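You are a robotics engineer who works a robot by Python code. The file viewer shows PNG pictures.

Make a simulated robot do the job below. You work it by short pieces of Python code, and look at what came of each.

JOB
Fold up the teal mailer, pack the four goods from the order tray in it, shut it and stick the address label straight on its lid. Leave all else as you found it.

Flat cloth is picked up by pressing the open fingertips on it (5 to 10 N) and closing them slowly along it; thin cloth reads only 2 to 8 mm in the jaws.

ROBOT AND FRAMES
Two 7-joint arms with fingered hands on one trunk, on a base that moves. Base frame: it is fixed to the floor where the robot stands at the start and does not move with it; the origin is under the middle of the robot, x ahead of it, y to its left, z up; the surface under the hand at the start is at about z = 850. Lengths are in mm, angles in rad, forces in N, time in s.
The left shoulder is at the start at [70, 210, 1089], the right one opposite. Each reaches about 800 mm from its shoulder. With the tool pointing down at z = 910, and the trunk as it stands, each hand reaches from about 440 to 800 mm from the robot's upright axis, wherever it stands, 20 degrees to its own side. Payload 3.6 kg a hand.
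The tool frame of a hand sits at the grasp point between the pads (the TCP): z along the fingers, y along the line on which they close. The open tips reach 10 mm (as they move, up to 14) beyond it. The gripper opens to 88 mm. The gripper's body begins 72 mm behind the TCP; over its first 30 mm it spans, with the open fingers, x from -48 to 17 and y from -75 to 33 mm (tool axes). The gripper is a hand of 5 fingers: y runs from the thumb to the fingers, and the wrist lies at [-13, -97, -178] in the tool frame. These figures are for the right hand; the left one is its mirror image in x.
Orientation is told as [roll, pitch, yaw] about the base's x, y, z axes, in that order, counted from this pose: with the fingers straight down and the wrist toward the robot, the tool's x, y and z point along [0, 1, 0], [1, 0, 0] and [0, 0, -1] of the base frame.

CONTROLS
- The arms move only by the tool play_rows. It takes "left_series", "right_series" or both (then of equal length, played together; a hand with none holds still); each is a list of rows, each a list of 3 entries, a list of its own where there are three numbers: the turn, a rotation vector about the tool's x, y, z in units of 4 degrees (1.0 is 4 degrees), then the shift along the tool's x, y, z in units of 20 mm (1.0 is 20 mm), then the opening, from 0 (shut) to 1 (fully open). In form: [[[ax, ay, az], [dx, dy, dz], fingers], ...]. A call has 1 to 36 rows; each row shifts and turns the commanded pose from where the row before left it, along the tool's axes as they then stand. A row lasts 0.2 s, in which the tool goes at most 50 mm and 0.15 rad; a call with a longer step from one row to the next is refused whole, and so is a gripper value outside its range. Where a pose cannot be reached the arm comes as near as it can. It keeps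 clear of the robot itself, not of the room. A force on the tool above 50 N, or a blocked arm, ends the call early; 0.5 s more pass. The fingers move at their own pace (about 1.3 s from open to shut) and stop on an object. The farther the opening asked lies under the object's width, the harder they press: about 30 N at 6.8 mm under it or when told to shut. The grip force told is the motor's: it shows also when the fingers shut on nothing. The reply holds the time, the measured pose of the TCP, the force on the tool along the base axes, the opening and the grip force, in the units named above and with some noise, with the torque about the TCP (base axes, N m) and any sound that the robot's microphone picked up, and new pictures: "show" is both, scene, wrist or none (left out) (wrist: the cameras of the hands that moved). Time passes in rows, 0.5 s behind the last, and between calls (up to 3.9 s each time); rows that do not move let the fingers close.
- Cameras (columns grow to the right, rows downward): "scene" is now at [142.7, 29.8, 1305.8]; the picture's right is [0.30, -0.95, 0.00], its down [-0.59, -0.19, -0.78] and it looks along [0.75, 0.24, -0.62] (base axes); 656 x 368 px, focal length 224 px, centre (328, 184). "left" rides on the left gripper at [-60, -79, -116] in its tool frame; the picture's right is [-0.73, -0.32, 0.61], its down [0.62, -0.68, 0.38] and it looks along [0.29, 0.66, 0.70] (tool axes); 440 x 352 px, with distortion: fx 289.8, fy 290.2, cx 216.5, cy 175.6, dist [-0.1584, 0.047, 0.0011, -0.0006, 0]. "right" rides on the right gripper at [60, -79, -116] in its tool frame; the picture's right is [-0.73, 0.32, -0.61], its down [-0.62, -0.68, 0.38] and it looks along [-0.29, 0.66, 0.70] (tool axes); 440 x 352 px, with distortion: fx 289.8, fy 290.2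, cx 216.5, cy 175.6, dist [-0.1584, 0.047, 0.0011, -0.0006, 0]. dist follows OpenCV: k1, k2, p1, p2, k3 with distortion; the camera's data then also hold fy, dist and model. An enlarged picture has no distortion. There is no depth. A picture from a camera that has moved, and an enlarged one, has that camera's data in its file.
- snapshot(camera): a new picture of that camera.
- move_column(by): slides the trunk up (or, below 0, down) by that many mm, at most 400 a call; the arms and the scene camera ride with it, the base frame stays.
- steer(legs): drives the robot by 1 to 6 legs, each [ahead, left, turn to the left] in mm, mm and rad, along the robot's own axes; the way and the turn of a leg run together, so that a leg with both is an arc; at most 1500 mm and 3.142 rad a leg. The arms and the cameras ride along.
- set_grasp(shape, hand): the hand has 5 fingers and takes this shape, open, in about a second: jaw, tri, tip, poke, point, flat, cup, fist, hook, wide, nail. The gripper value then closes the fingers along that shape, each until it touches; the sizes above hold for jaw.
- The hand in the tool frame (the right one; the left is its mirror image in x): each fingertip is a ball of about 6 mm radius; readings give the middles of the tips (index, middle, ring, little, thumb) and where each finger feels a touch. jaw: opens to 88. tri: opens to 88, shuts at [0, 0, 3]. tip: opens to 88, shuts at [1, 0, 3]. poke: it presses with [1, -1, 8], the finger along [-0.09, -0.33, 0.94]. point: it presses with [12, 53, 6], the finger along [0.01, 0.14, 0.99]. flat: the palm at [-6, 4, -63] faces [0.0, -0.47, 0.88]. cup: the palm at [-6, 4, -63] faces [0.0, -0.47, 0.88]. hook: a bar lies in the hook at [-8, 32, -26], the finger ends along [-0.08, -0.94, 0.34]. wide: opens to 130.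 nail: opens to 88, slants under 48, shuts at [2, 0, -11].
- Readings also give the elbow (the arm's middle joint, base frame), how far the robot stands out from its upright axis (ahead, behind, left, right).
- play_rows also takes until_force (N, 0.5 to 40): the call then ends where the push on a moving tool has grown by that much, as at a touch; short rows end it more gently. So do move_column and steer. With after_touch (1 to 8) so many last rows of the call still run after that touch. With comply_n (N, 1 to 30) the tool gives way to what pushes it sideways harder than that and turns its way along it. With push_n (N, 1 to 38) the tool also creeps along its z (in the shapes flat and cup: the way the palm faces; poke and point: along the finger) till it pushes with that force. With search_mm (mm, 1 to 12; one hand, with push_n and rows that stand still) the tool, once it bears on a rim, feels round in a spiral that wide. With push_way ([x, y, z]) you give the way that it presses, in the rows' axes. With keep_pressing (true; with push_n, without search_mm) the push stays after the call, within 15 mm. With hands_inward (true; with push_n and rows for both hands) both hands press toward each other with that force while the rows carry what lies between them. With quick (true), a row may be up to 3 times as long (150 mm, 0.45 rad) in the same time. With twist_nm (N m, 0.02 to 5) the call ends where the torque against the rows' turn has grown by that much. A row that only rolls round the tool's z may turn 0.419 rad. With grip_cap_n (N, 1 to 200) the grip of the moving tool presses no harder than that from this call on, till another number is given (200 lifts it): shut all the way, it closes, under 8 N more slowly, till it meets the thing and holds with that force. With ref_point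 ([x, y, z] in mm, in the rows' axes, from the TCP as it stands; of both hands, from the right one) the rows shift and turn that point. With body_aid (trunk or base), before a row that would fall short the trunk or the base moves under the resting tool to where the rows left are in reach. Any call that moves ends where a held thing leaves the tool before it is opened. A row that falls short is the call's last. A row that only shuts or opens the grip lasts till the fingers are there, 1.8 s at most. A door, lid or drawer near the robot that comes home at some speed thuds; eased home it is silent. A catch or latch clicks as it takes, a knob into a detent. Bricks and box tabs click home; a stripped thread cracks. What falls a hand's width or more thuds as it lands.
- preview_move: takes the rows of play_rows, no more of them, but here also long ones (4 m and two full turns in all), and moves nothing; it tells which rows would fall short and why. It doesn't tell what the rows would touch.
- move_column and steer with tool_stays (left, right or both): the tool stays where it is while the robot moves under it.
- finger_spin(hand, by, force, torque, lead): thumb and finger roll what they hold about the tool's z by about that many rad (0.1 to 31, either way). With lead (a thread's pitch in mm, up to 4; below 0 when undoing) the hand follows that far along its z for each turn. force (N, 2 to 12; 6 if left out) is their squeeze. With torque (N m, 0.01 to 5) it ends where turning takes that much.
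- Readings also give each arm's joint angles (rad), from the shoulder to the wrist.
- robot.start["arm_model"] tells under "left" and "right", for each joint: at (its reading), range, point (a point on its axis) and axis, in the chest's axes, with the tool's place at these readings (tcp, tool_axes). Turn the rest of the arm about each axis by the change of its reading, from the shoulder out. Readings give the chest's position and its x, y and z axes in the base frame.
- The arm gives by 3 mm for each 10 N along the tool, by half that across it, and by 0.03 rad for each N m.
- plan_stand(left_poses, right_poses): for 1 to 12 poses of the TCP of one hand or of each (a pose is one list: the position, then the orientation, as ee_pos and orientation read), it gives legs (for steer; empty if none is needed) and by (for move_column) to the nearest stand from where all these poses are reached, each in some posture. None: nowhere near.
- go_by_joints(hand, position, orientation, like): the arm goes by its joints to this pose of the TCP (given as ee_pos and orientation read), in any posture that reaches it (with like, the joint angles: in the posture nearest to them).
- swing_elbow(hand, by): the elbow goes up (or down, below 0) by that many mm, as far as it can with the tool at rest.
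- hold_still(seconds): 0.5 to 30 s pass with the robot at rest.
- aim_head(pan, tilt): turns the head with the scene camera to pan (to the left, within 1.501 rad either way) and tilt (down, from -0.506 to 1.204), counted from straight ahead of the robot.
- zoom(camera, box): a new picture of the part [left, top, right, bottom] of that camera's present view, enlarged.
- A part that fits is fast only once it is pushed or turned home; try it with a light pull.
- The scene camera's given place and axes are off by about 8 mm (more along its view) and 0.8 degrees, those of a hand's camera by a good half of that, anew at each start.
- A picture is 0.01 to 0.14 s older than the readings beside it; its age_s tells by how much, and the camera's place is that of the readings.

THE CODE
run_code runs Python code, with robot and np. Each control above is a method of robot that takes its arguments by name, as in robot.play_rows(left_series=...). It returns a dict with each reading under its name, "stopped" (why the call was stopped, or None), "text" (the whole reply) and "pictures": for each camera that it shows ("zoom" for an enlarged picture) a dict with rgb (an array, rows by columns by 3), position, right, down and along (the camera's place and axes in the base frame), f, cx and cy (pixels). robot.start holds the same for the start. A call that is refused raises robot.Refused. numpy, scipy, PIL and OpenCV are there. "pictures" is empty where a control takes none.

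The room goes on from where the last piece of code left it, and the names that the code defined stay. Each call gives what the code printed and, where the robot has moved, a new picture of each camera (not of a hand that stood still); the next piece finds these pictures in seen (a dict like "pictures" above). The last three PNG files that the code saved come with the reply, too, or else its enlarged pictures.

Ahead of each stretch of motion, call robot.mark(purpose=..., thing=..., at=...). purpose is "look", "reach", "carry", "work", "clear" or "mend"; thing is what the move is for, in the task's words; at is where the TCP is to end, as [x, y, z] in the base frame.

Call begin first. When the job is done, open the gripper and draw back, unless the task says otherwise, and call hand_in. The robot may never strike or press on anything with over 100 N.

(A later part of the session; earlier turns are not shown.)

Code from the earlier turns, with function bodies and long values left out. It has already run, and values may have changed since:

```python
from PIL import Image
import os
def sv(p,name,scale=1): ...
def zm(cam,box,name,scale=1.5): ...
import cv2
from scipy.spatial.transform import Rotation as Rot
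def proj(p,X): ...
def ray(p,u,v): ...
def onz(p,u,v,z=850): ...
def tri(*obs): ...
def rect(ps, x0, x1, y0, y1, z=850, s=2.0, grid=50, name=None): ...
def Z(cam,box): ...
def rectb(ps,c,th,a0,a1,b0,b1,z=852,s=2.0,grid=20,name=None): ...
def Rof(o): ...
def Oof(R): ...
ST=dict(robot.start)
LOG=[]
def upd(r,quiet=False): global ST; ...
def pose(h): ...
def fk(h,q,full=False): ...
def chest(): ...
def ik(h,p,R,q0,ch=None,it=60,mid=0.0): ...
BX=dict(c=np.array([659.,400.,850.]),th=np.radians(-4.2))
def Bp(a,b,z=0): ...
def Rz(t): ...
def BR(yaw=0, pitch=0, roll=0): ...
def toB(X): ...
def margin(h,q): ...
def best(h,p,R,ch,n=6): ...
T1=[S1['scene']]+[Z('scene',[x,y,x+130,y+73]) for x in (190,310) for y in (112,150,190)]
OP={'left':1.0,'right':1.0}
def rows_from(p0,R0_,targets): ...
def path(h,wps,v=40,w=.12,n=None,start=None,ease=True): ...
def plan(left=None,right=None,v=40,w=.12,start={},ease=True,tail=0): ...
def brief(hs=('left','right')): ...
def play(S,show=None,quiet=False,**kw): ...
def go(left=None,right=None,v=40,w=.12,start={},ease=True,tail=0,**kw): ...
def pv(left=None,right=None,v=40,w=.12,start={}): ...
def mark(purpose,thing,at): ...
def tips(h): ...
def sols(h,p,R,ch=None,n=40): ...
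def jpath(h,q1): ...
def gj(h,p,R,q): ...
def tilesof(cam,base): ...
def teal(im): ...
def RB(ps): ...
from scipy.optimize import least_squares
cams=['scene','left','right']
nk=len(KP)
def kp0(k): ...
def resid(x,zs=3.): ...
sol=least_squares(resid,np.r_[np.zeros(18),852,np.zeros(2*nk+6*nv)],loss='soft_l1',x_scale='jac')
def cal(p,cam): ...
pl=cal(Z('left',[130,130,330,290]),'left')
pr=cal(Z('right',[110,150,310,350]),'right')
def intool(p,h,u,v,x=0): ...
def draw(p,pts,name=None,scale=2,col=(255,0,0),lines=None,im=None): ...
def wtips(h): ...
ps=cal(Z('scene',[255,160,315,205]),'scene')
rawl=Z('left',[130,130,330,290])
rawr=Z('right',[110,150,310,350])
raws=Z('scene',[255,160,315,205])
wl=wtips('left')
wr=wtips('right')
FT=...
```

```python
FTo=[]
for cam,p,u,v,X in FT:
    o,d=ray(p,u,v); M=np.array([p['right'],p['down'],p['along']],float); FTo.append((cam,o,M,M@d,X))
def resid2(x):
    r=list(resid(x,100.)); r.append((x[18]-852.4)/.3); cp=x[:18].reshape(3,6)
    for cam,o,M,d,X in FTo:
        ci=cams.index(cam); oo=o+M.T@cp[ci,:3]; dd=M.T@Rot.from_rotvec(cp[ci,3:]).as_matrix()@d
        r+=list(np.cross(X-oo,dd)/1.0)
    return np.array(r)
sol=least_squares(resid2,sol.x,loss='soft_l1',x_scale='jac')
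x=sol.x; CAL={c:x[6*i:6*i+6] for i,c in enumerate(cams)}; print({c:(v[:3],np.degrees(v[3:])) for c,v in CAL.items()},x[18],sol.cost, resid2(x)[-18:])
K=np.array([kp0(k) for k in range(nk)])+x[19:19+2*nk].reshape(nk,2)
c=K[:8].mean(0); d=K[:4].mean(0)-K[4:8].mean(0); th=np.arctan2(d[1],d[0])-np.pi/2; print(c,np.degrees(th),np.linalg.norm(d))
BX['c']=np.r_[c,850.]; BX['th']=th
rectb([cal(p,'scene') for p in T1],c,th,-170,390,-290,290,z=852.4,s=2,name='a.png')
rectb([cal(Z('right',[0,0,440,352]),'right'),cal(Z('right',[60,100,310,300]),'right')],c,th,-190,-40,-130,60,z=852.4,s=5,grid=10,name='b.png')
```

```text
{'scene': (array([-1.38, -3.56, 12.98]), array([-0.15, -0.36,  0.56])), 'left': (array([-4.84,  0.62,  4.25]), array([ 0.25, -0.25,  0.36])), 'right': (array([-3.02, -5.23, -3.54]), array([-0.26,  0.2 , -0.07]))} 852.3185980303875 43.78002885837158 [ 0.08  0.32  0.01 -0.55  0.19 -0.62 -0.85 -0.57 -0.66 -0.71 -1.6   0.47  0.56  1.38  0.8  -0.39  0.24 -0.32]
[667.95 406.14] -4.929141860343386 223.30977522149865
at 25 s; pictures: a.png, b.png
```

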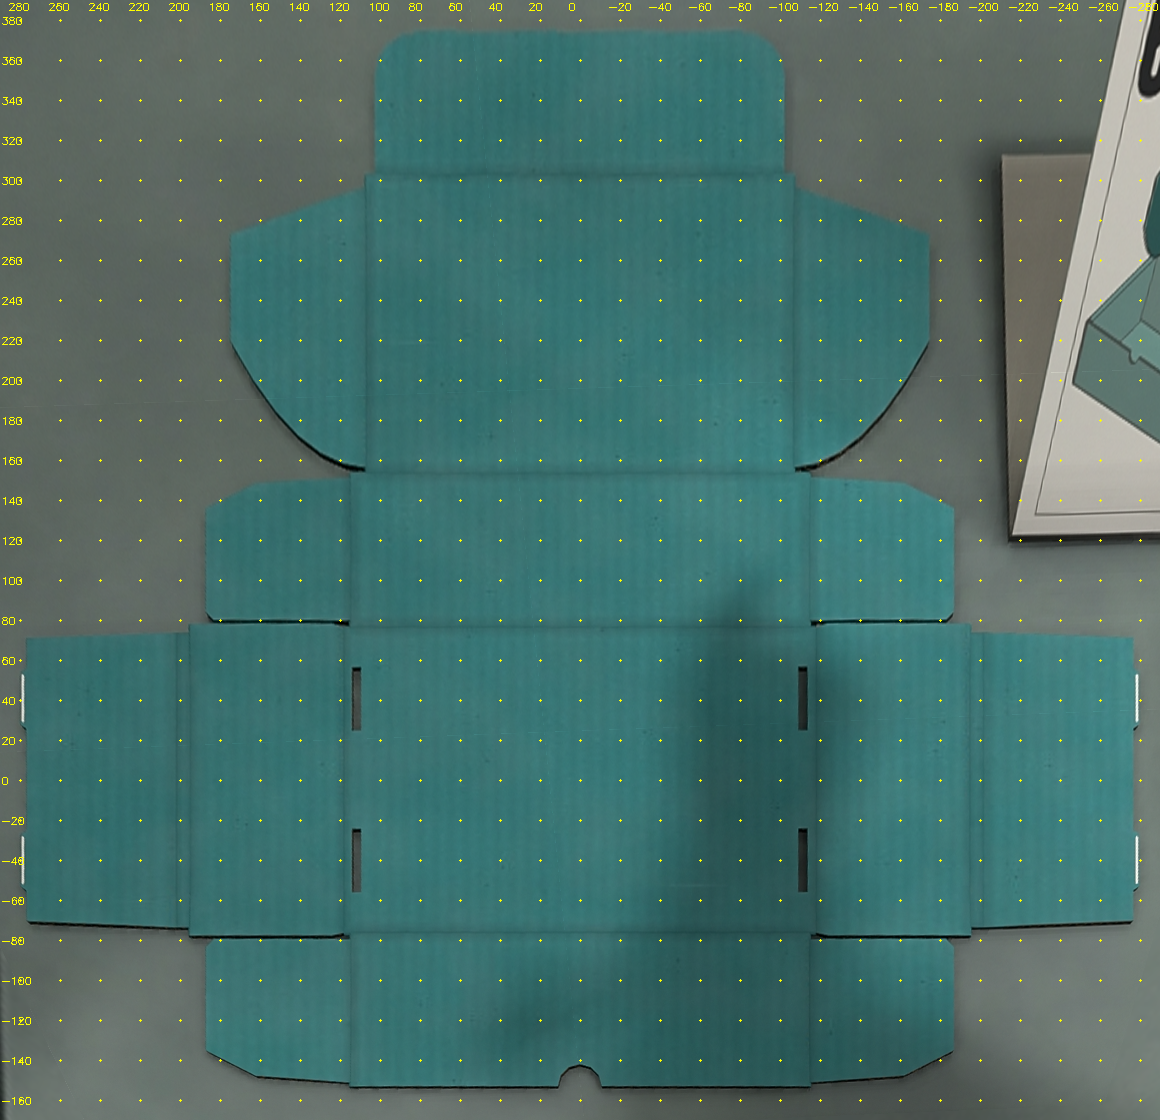

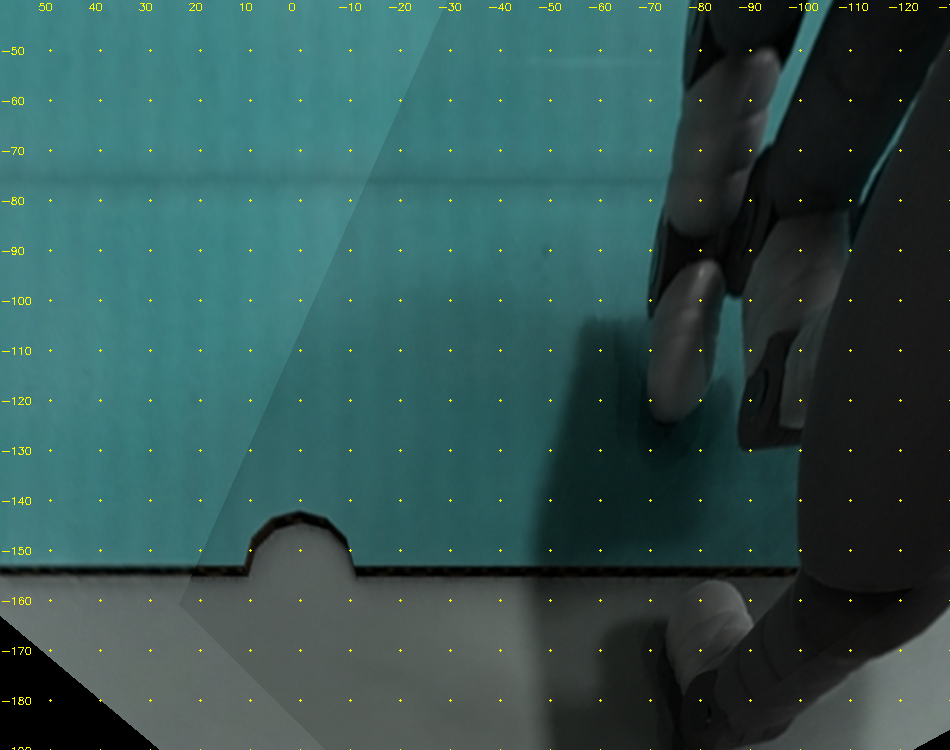

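```python
def still(h,n,g=None): return {h+'_series':[[[0,0,0],[0,0,0],OP[h] if g is None else g]]*n}
def down(h): return [float(x) for x in pose(h)[1].T@np.array([0,0,-1.])]
mark('work','teal mailer (hold its base)',pose('left')[0])
r=play(still('left',5),push_n=10,push_way=down('left'),keep_pressing=True); print(ST['left_fingertips'])
p,R=pose('right'); b=toB(p); print(b,tips('right')[4])
mark('work','teal mailer front wall',Bp(b[0]+17,b[1],b[2]))
r=go(right=[(Bp(b[0]+17,b[1],b[2]),)],v=2.5,ease=False,push_n=2,push_way=down('right'),tail=1); brief(['left']); print(tips('right')[[0,4]])
zm('right',[110,150,310,350],'a.png',2.5)
```

```text
t 26.0 stopped: None {'left_mean force': [-1.92, 1.42, 7.52], 'left_still pressing with': 10, 'left_touch': [None, None, None, None, [-0.7, -11.3, -7.3]], 'right_mean force': [0.31, 0.06, 0.41], 'right_touch': [None, None, None, None, [1.0, -24.4, -5.6]], "left joints allow a turn about the tool's z of": [0.0, -2.443]}
l B [26.7 78.2 -2.3] rpy [  0.1  -9.9 -35. ] F [-3.6  1.6 10.8] w 6.5 g 0.0 mar [1.78 1.1  1.08 1.02 1.77 0.83 2.73] {'left_touch': [None, None, None, None, [-0.7, -11.3, -7.3]]}
[[-3.0, 7.8, -9.7], [6.5, -2.7, -40.6], [21.7, -5.9, -46.0], [30.7, -7.3, -52.4], [-2.2, -7.7, -13.3]]
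[-148.04  -76.34   -3.6 ] [-172.57  -79.23    6.22]
t 28.3 stopped: None {'left_still pressing with': 10, 'left_touch': [None, None, None, None, [-1.8, -11.5, -4.8]], 'right_touch': [None, None, None, None, [-0.8, -21.2, -4.7]], "right joints allow a turn about the tool's z of": [1.571, -6.283]}
r B [-132.4  -76.8   -0.4] rpy [ 0.2 -6.1  8.3] F [-7.1 -2.   3. ] w 33.5 g 0.0 mar [1.3  0.79 0.37 0.37 2.34 0.15 0.96] {'right_touch': [None, None, None, None, [-0.8, -21.2, -4.7]]}
l B [27.2 77.5  0.2] rpy [  0.2 -10.  -35. ] F [-0.4  1.7  9.6] w 5.7 g 0.1 mar [1.78 1.1  1.08 1.02 1.77 0.83 2.74] {'left_touch': [None, None, None, None, [-1.8, -11.5, -4.8]]}
[[-112.11  -72.59   12.77]
 [-158.56  -80.03    7.76]]
at 28 s; pictures: scene, right, a.png
```

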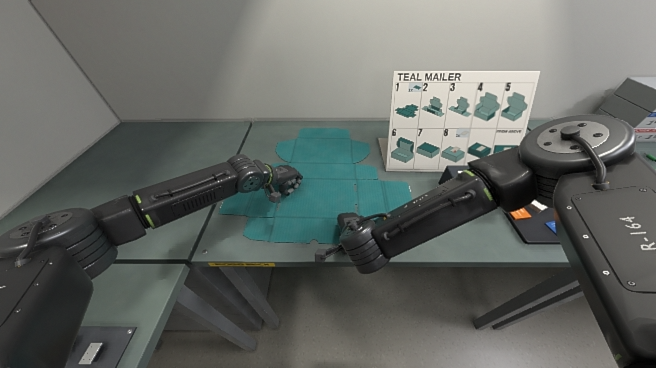

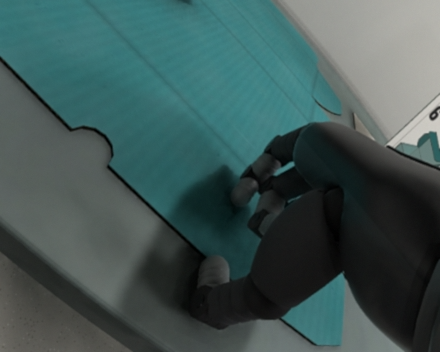

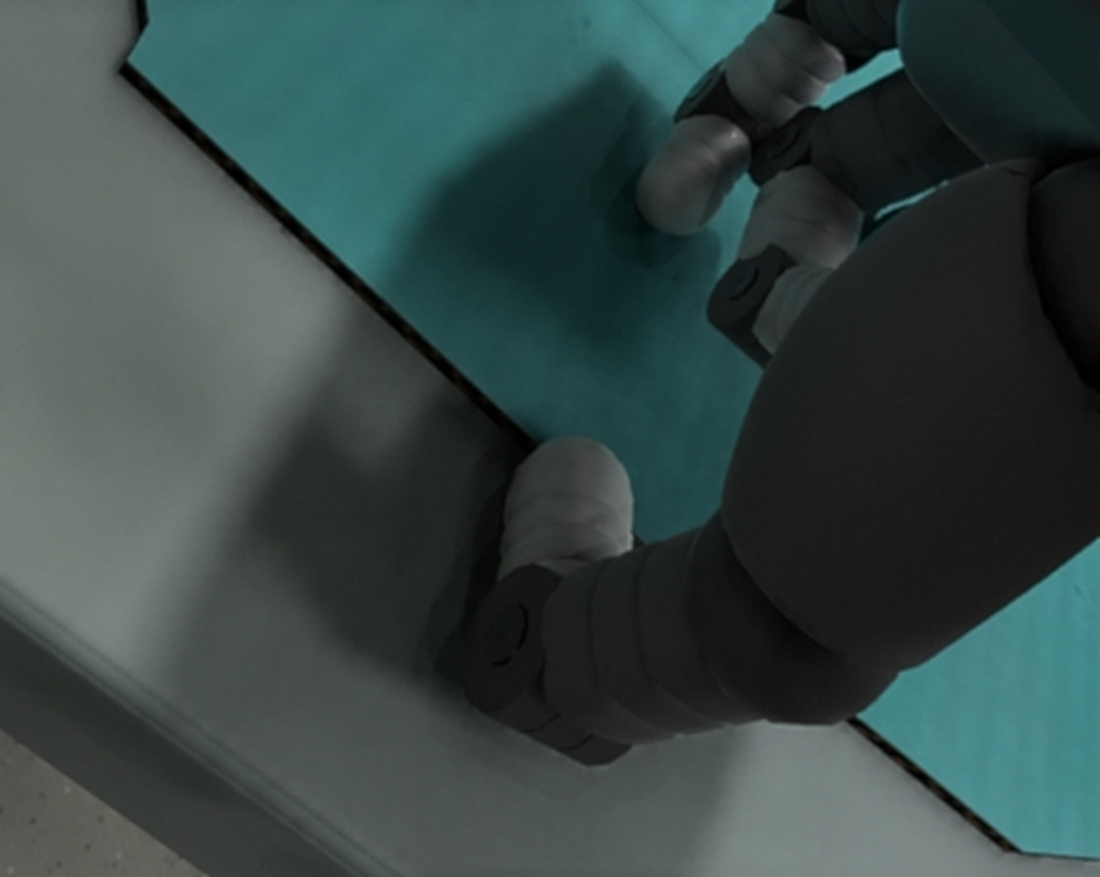

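```python
def rel(h,d,n,g=None,**kw):
    R=pose(h)[1]; dd=R.T@(Rz(BX['th'])@np.array(d,float))/n/20
    return play({h+'_series':[[[0,0,0],[float(x) for x in dd],OP[h] if g is None else g]]*n},**kw)
mark('work','teal mailer front wall',pose('right')[0]+[1,0,10])
rel('right',[1.5,0,10],5); print(tips('right')[[0,4]])
zm('right',[60,110,310,350],'a.png',2.5); zm('scene',[235,170,375,265],'c.png',2)
```

```text
t 30.1 stopped: None {'left_still pressing with': 10, 'left_touch': [None, None, None, None, [-1.3, -11.6, -6.3]], "right joints allow a turn about the tool's z of": [1.571, -1.222]}
r B [-127.6  -76.3    7.1] rpy [ 0.2 -6.   8.3] F [ 0.  -0.5  0.5] w 31.3 g 0.2 mar [1.29 0.8  0.39 0.36 2.32 0.14 0.98] {}
[[-107.21  -72.06   20.23]
 [-150.77  -78.69   16.54]]
at 30 s; pictures: scene, right, a.png, c.png
```

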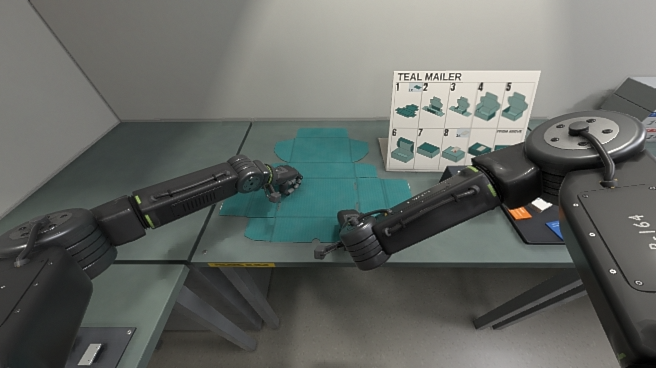

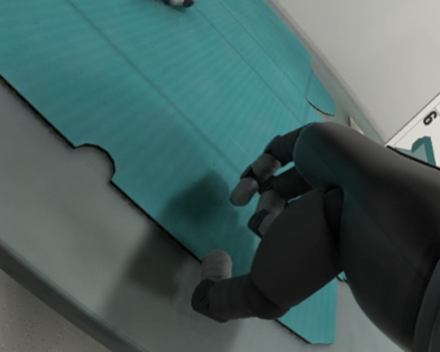

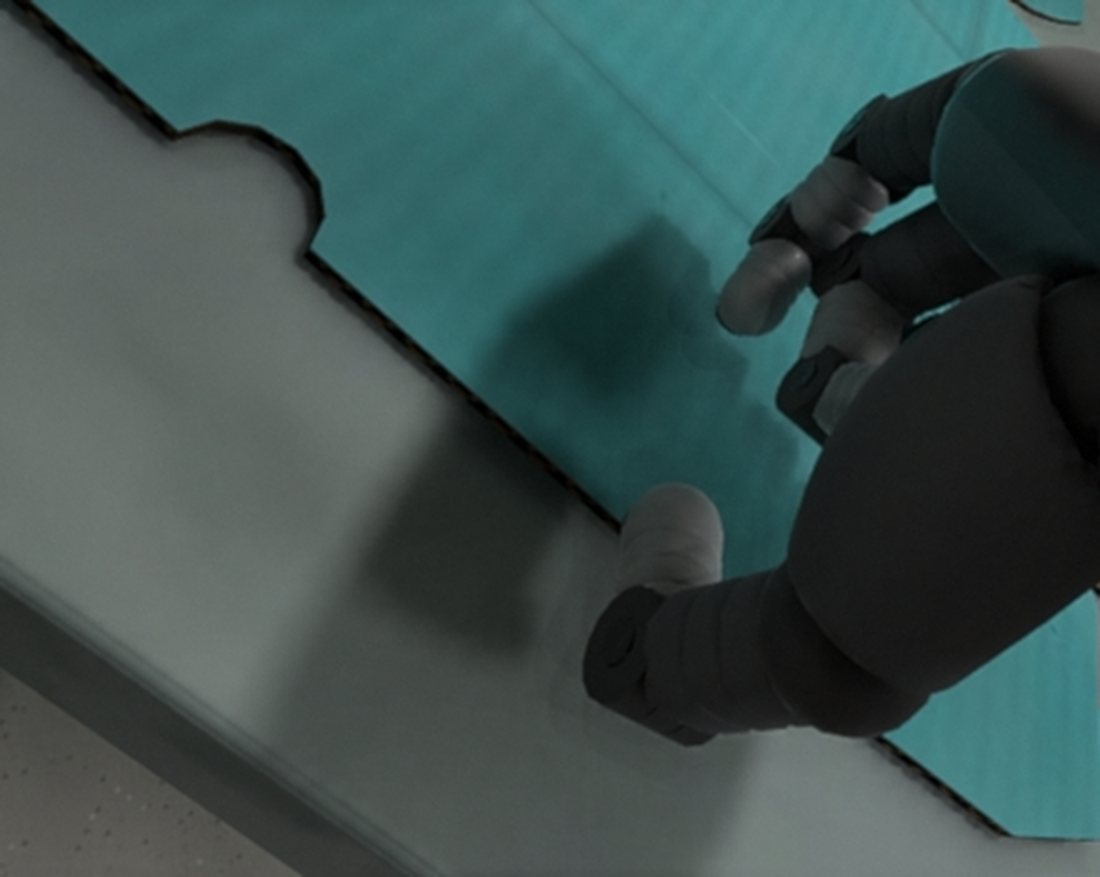

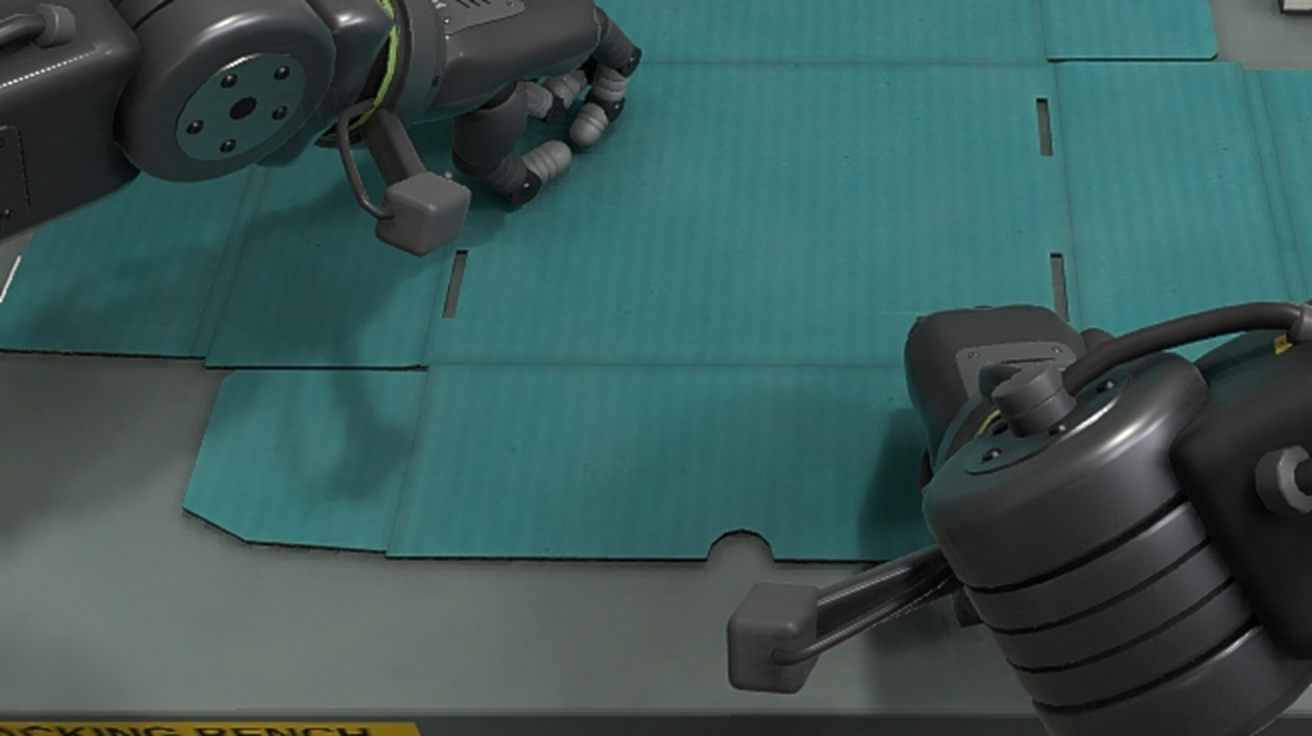

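```python
REFIM=rectb([cal(p,'scene') for p in T1],BX['c'],BX['th'],-200,410,-310,310,z=852.3,s=3,grid=0); REF=teal(REFIM)
KPB=[(56,111.5),(25,111.5),(-25,111.5),(-56,111.5),(56,-111.5),(25,-111.5),(-25,-111.5),(-56,-111.5),(-143,0),(-153,115),(-153,-115),(-135,186),(-135,-186),(-71,276),(71,276),(-71,-276),(71,-276),(156,109),(156,-109),(136,186),(136,-186),(273,174),(273,-174),(-78,192),(-78,-192),(78,192),(78,-192)]
def locate(ps,use=None,m=12,setit=True,thr=.85):
    im=teal(rectb(ps,BX['c'],BX['th'],-200,410,-310,310,z=852.3,s=3,grid=0)); A=[];B=[]
    for k,(a,b) in enumerate(KPB):
        if use is not None and k not in use: continue
        r0=int((410-a)*3); c0=int((310-b)*3); h=36; mm=m*3
        tp=REF[r0-h:r0+h,c0-h:c0+h]; win=im[r0-h-mm:r0+h+mm,max(c0-h-mm,0):c0+h+mm]
        _,mx,_,loc=cv2.minMaxLoc(cv2.matchTemplate(win,tp,cv2.TM_CCOEFF_NORMED))
        if mx>thr: A.append((a,b)); B.append((a-(loc[1]-mm)/3,b-(loc[0]-mm)/3))
    A=np.array(A,float);B=np.array(B)
    f=lambda x:((A@Rz(x[2]/100)[:2,:2].T+x[:2])-B).ravel()
    s=least_squares(f,[0,0,0],loss='cauchy',f_scale=.7); x=s.x
    print('n',len(A),'shift',x[:2],'turn deg',np.degrees(x[2]/100).round(2),'res',np.abs(f(x)).round(1).max(),np.median(np.abs(f(x))).round(2))
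    if setit: BX['c']=Bp(x[0],x[1]); BX['th']+=x[2]/100
    return x
def ZC(cam,box): return cal(Z(cam,box),cam)
def stiles(): return [ZC('scene',[x,y,x+130,y+73]) for x in (200,300) for y in (120,185)]
locate(stiles()); print(BX)
p=cal(seen['right'],'right'); u,v=proj(p,wtips('left')[0]); print(u,v)
zm('right',[u-36,max(v-29,0),u+37,max(v-29,0)+58],'a.png',2); zm('left',[185,180,258,238],'b.png',2); zm('right',[205,160,278,218],'c.png',2)
```

```text
n 17 shift [ 4.86 -1.18] turn deg 1.75 res 4.8 0.25
{'c': array([672.69, 404.55, 850.  ]), 'th': np.float64(-0.055452569011210276)}
171.8680790703445 -1.9088546617382463
at 30 s; pictures: a.png, b.png, c.png
```

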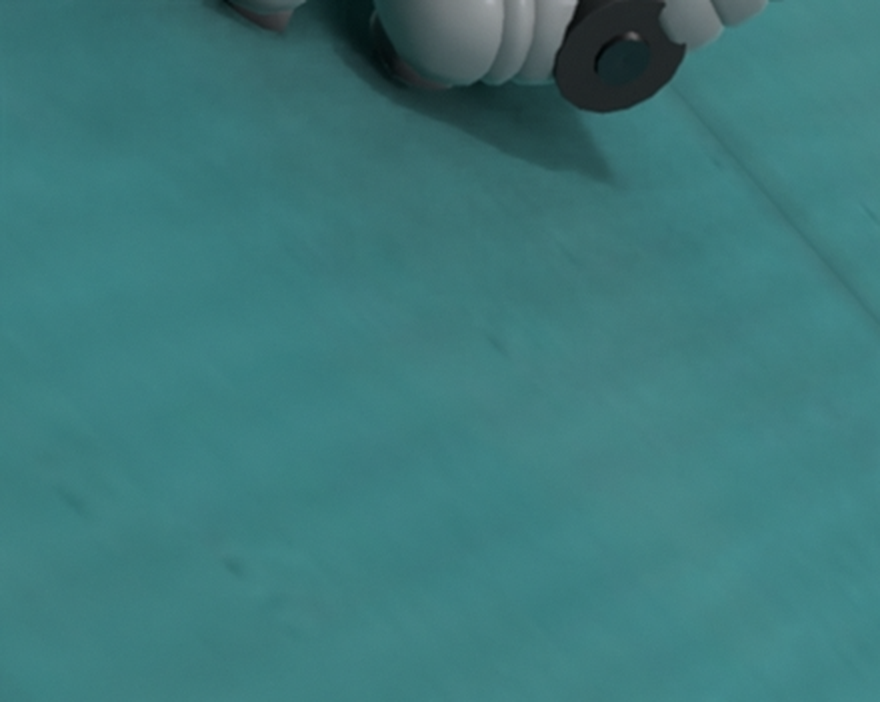

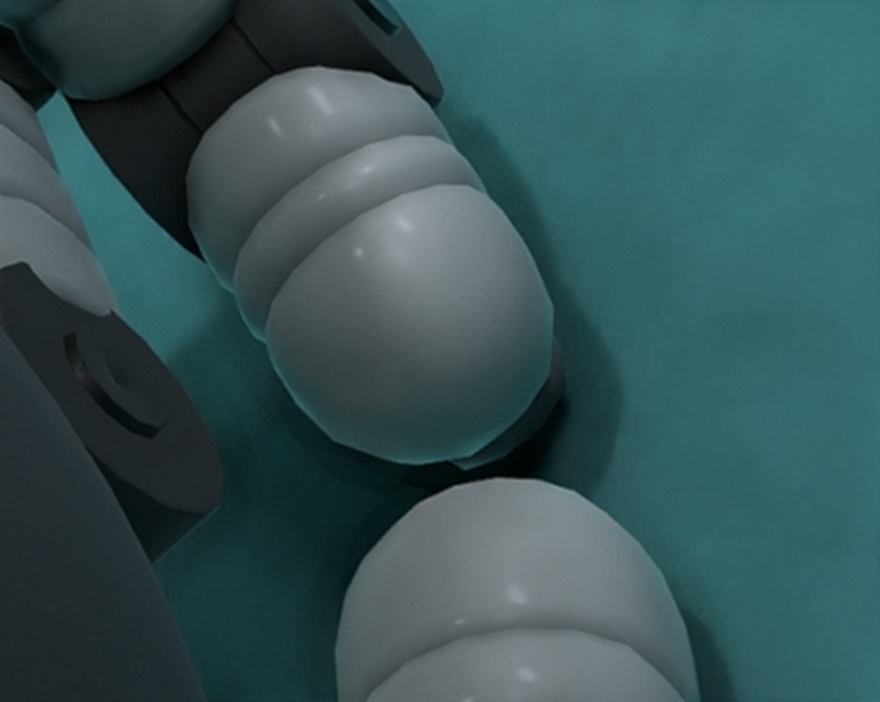

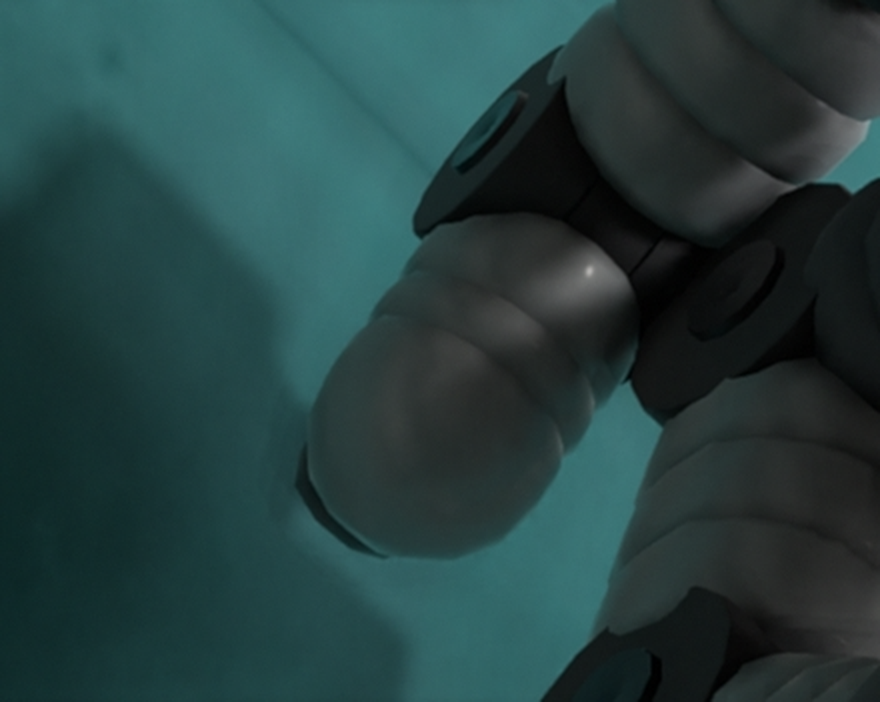

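```python
mark('mend','teal mailer front wall',Bp(-128,-55,8))
go(right=[(Bp(-130,-60,20),BR(6,-5),.6),(Bp(-130,-55,19),BR(5,-5),.68)],v=10,tail=2); print(ST['right_fingertips'],tips('right')[[0,4]])
zm('right',[110,150,310,350],'a.png',2.5)
```

```text
t 31.9 stopped: None {'left_mean force': [1.96, -1.13, 9.62], 'left_still pressing with': 10, 'left_touch': [None, None, None, None, [-2.0, -12.9, -6.8]], 'right_mean force': [0.09, 0.13, 0.13], "right joints allow a turn about the tool's z of": [1.745, -1.222]}
r B [-131.9  -54.9   20.1] rpy [-0.1 -4.9  4.9] F [-0.4  0.3  0.5] w 59.7 g 0.1 mar [1.27 0.76 0.44 0.4  2.22 0.12 1.  ] {}
[[-0.4, 35.9, -3.4], [-8.1, -2.3, -39.6], [-20.9, -5.7, -46.5], [-31.4, -7.1, -52.3], [0.2, -36.1, -4.4]] [[ -96.47  -52.31   26.54]
 [-168.08  -57.84   21.42]]
at 32 s; pictures: scene, right, a.png
```

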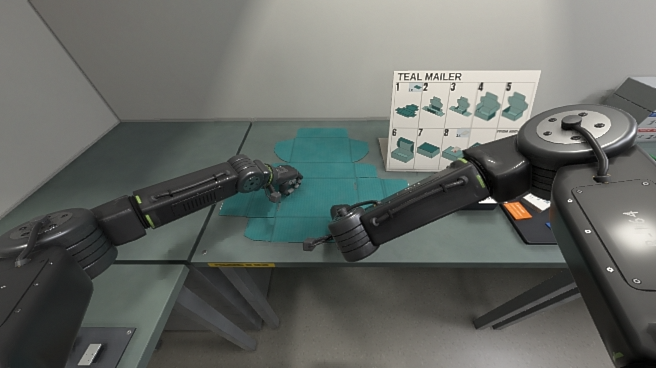

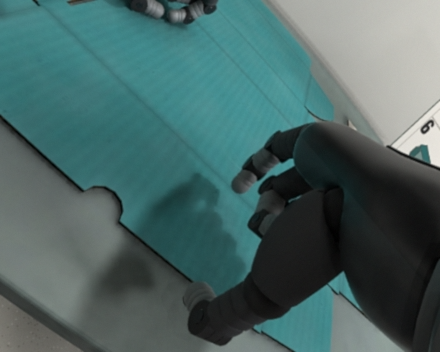

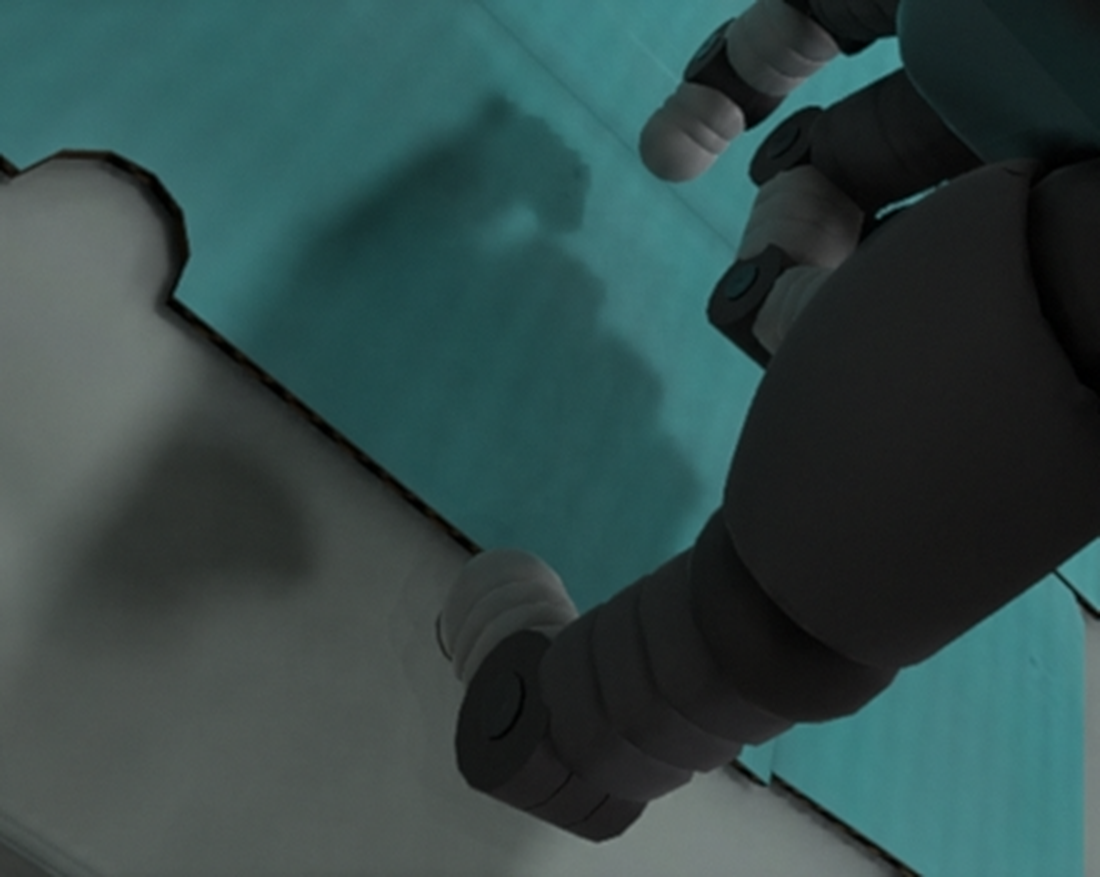

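```python
pr=ZC('right',[110,150,310,350])
print('IP',intool(pr,'right',510/2.5,705/2.5,9),'tip',intool(pr,'right',505/2.5,605/2.5,0.5),'iDIP',intool(pr,'right',708/2.5,47/2.5,7),'itip',intool(pr,'right',677/2.5,145/2.5,0))
mark('work','teal mailer (hold its base)',pose('left')[0])
r=play(still('left',4),push_n=20,push_way=down('left'),keep_pressing=True)
mark('mend','teal mailer front wall',Bp(-128,-55,6))
go(right=[(Bp(-128,-55,12),),(Bp(-128,-55,0),)],v=3,ease=False,until_force=2); print(ST['right_fingertips'],tips('right')[[0,4]])
def wtouch(h):
    p,R=pose(h); t=LOG[-1].get(h+'_touch') or []
    return [None if x is None else toB(p+R@np.array(x)).round(1) for x in t]
print(wtouch('right'))
```

```text
IP [  9.  -49.3 -26.2] tip [  0.5 -34.   -4.5] iDIP [  7.   46.3 -13.6] itip [ 0.  37.6 -3. ]
t 32.9 stopped: None {'left_mean force': [1.91, -0.77, 15.9], 'left_still pressing with': 20, 'left_touch': [None, None, None, None, [-2.6, -10.5, -6.7]], 'right_mean force': [0.11, 0.03, 0.06], "left joints allow a turn about the tool's z of": [0.0, -2.443]}
l B [25.2 76.7 -1.4] rpy [  0.2  -9.9 -36.8] F [ 1.5 -0.1 20.3] w 6.7 g 0.0 mar [1.78 1.09 1.09 1.02 1.77 0.83 2.74] {'left_touch': [None, None, None, None, [-2.6, -10.5, -6.7]]}
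t 34.8 stopped: stopped in row 7 (right hand): the force on the tool changed by as much as was asked; the commanded pose now lies on the row's line, as far along as the tool got {'left_still pressing with': 20, 'left_touch': [None, None, None, None, [-1.8, -10.5, -7.2]], 'right_touch': [None, None, None, None, [-3.6, -35.7, 2.8]], "right joints allow a turn about the tool's z of": [1.745, -6.283], 'stopped in row 7 (right hand)': "the force on the tool changed by as much as was asked; the commanded pose now lies on the row's line, as far along as the tool got"}
r B [-128.   -53.7    6.7] rpy [-0.2 -4.9  5. ] F [ 0.7 -0.3  1.9] w 59.6 g 0.0 mar [1.31 0.74 0.42 0.45 2.26 0.14 0.99] {'right_touch': [None, None, None, None, [-3.6, -35.7, 2.8]]}
[[-0.4, 35.9, -3.4], [-8.1, -2.3, -39.6], [-20.9, -5.7, -46.5], [-31.4, -7.1, -52.3], [0.2, -36.1, -4.4]] [[ -92.63  -51.01   13.14]
 [-164.24  -56.68    8.02]]
[None, None, None, None, array([-162.9,  -60.4,    0.9])]
at 35 s; pictures: scene, right, 108_zoom.png
```

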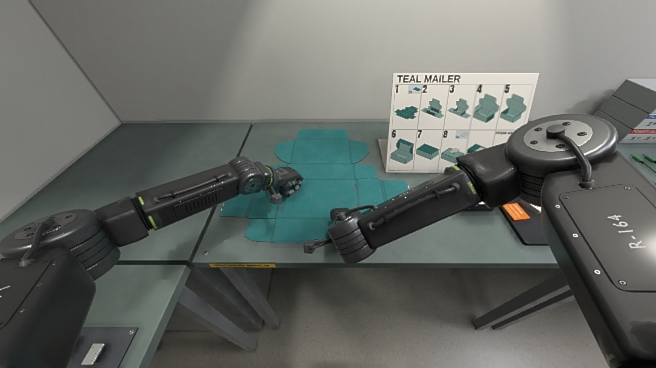

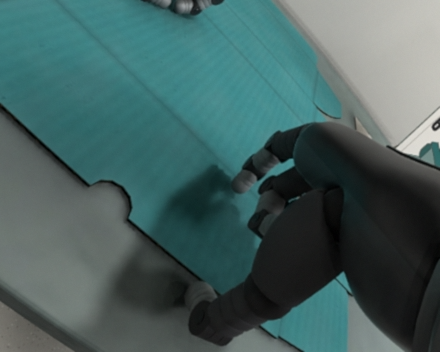

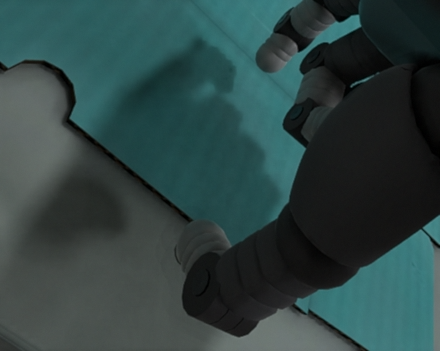

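```python
r=robot.snapshot(camera='right'); print([k for k in r.keys()]); print(r['text'])
print(sorted(os.listdir('.'))[:60])
u,v=proj(cal(r['pictures']['right'],'right'),wtips('right')[4]); print(u,v)
zm('right',[u-45,v-35,u+45,v+37],'a.png',2)
p=ZC('scene',[255,165,315,205]); sv(p,'b.png',2)
```

```text
['stopped', 'text', 'taken', 'pictures']
taken
['.link', '.mark', '.new', '.shown', 'a.png', 'b.png', 'c.png', 'now.json', 'pics', 'printed.txt']
198.18377605476448 300.31255029965195
at 35 s; pictures: a.png, b.png
```

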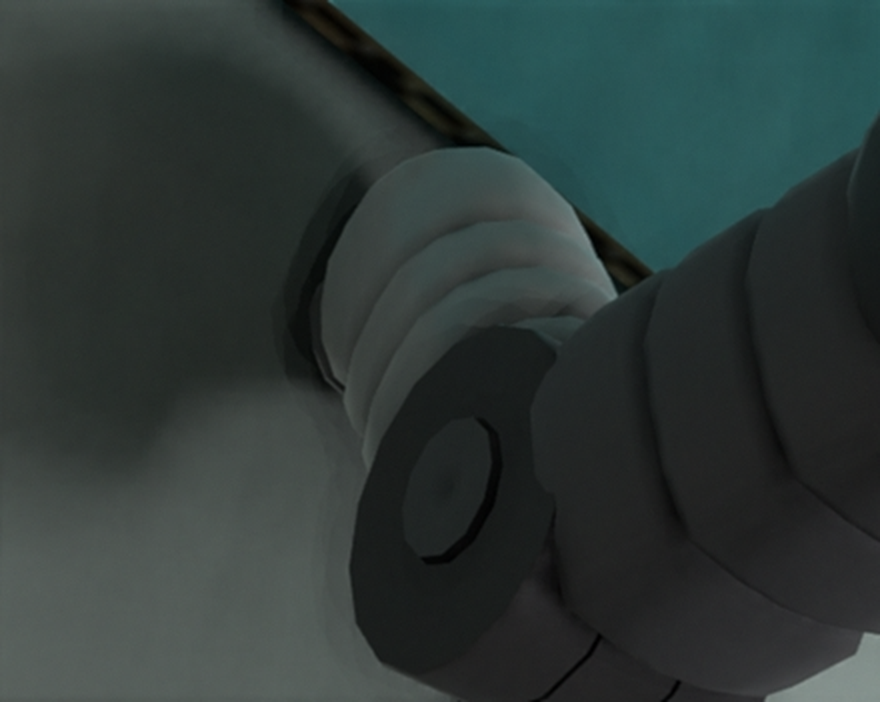

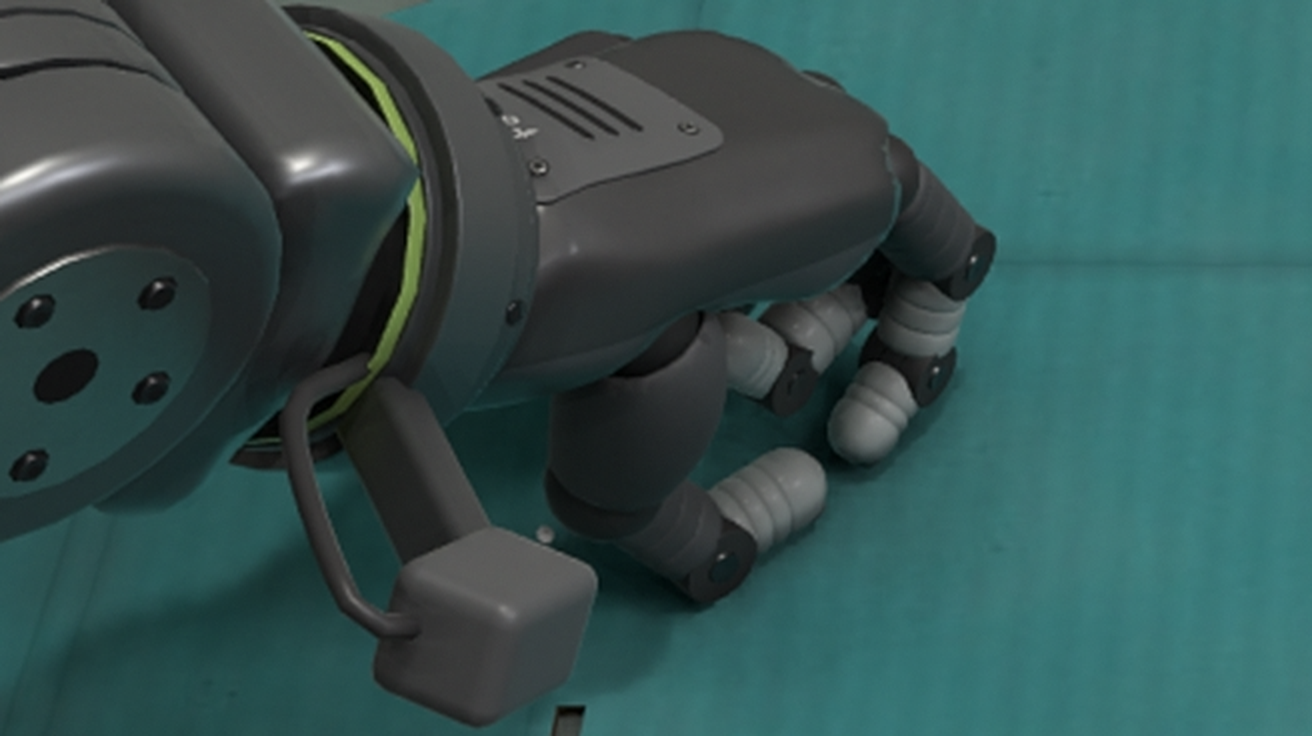

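```python
mark('work','teal mailer front wall',Bp(-118,-54,6.5))
rel('right',[12,0,0.2],8,until_force=5); print(ST['right_fingertips'],tips('right')[[0,4]],wtouch('right'))
zm('right',[u-45,v-35,u+45,v+37],'a.png',2)
```

```text
t 37.3 stopped: stopped in row 8 (right hand): the force on the tool changed by as much as was asked; the commanded pose now lies on the row's line, as far along as the tool got {'left_still pressing with': 20, 'left_touch': [None, None, None, None, [0.9, -28.6, -10.7]], 'right_touch': [None, None, None, None, [-1.3, -36.1, 1.7]], "right joints allow a turn about the tool's z of": [1.745, -1.222], 'stopped in row 8 (right hand)': "the force on the tool changed by as much as was asked; the commanded pose now lies on the row's line, as far along as the tool got"}
r B [-118.2  -54.4    6.7] rpy [-0.1 -4.6  5. ] F [-2.6  0.1  1.3] w 59.9 g 0.0 mar [1.31 0.75 0.43 0.48 2.25 0.17 1.02] {'right_touch': [None, None, None, None, [-1.3, -36.1, 1.7]]}
[[-0.4, 35.9, -3.4], [-8.1, -2.3, -39.6], [-20.9, -5.7, -46.5], [-31.4, -7.1, -52.3], [-0.3, -36.5, -4.6]] [[ -82.75  -51.67   12.96]
 [-154.75  -57.89    8.37]] [None, None, None, None, array([-153.8,  -58.8,    2.1])]
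at 37 s; pictures: scene, right, left, a.png
```

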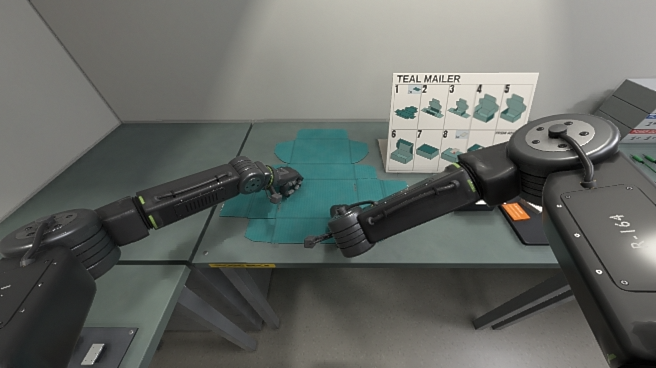

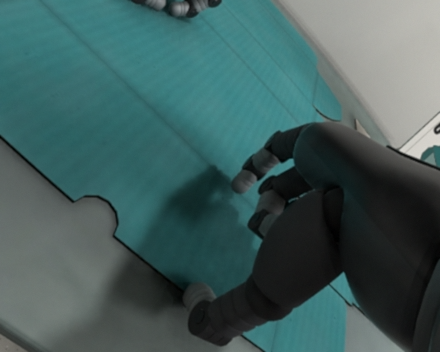

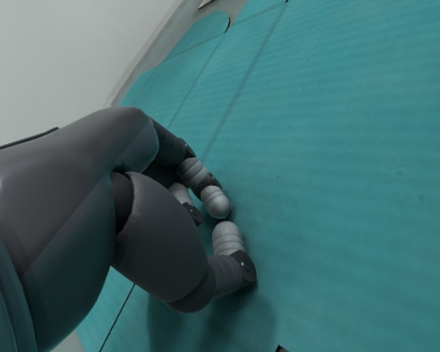

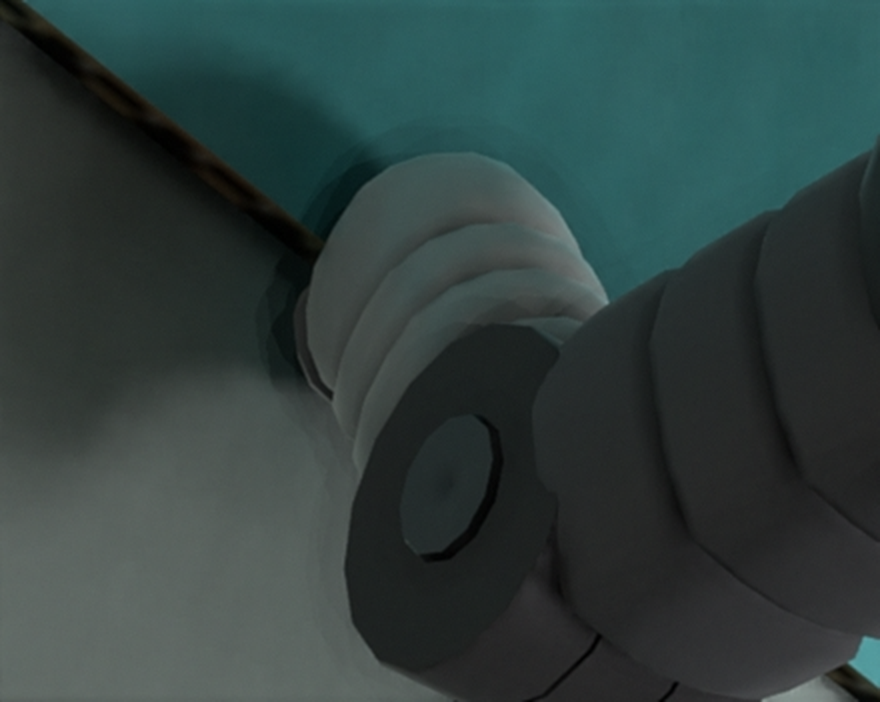

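```python
def relpath(h,ds,g=None,**kw):
    R=pose(h)[1]; M=R.T@Rz(BX['th'])
    gs=g if isinstance(g,(list,tuple,np.ndarray)) else [OP[h] if g is None else g]*len(ds)
    return play({h+'_series':[[[0,0,0],[float(x) for x in M@np.array(d,float)/20],float(gg)] for d,gg in zip(ds,gs)]},**kw)
mark('work','teal mailer front wall',Bp(-114,-54,16))
relpath('right',[[1.5,0,-.2],[1.2,0,0],[0,0,0],[.2,0,1],[.2,0,1.5],[.2,0,2],[.3,0,2.2],[.4,0,2.3]]); print(ST['right_fingertips'],tips('right')[[0,4]],wtouch('right'))
zm('right',[60,110,310,350],'a.png',2.5); zm('scene',[235,170,375,265],'c.png',2)
```

```text
t 39.5 stopped: None {'left_still pressing with': 20, 'left_touch': [None, None, None, None, [1.1, -29.1, -10.3]], 'right_touch': [None, None, None, None, [-4.0, -36.9, 3.5]], "right joints allow a turn about the tool's z of": [1.92, -1.222]}
r B [-113.8  -54.7   14.4] rpy [-0.1 -5.   5.2] F [-6.4 -3.1 -0.5] w 59.9 g 0.0 mar [1.3  0.75 0.44 0.48 2.23 0.17 1.04] {'right_touch': [None, None, None, None, [-4.0, -36.9, 3.5]]}
[[-0.4, 35.9, -3.4], [-8.1, -2.3, -39.6], [-20.9, -5.7, -46.5], [-31.4, -7.1, -52.3], [-1.4, -36.9, -5.0]] [[ -78.48  -51.93   20.91]
 [-150.75  -59.49   16.18]] [None, None, None, None, array([-149.8,  -62. ,    7.7])]
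at 40 s; pictures: scene, right, a.png, c.png
```

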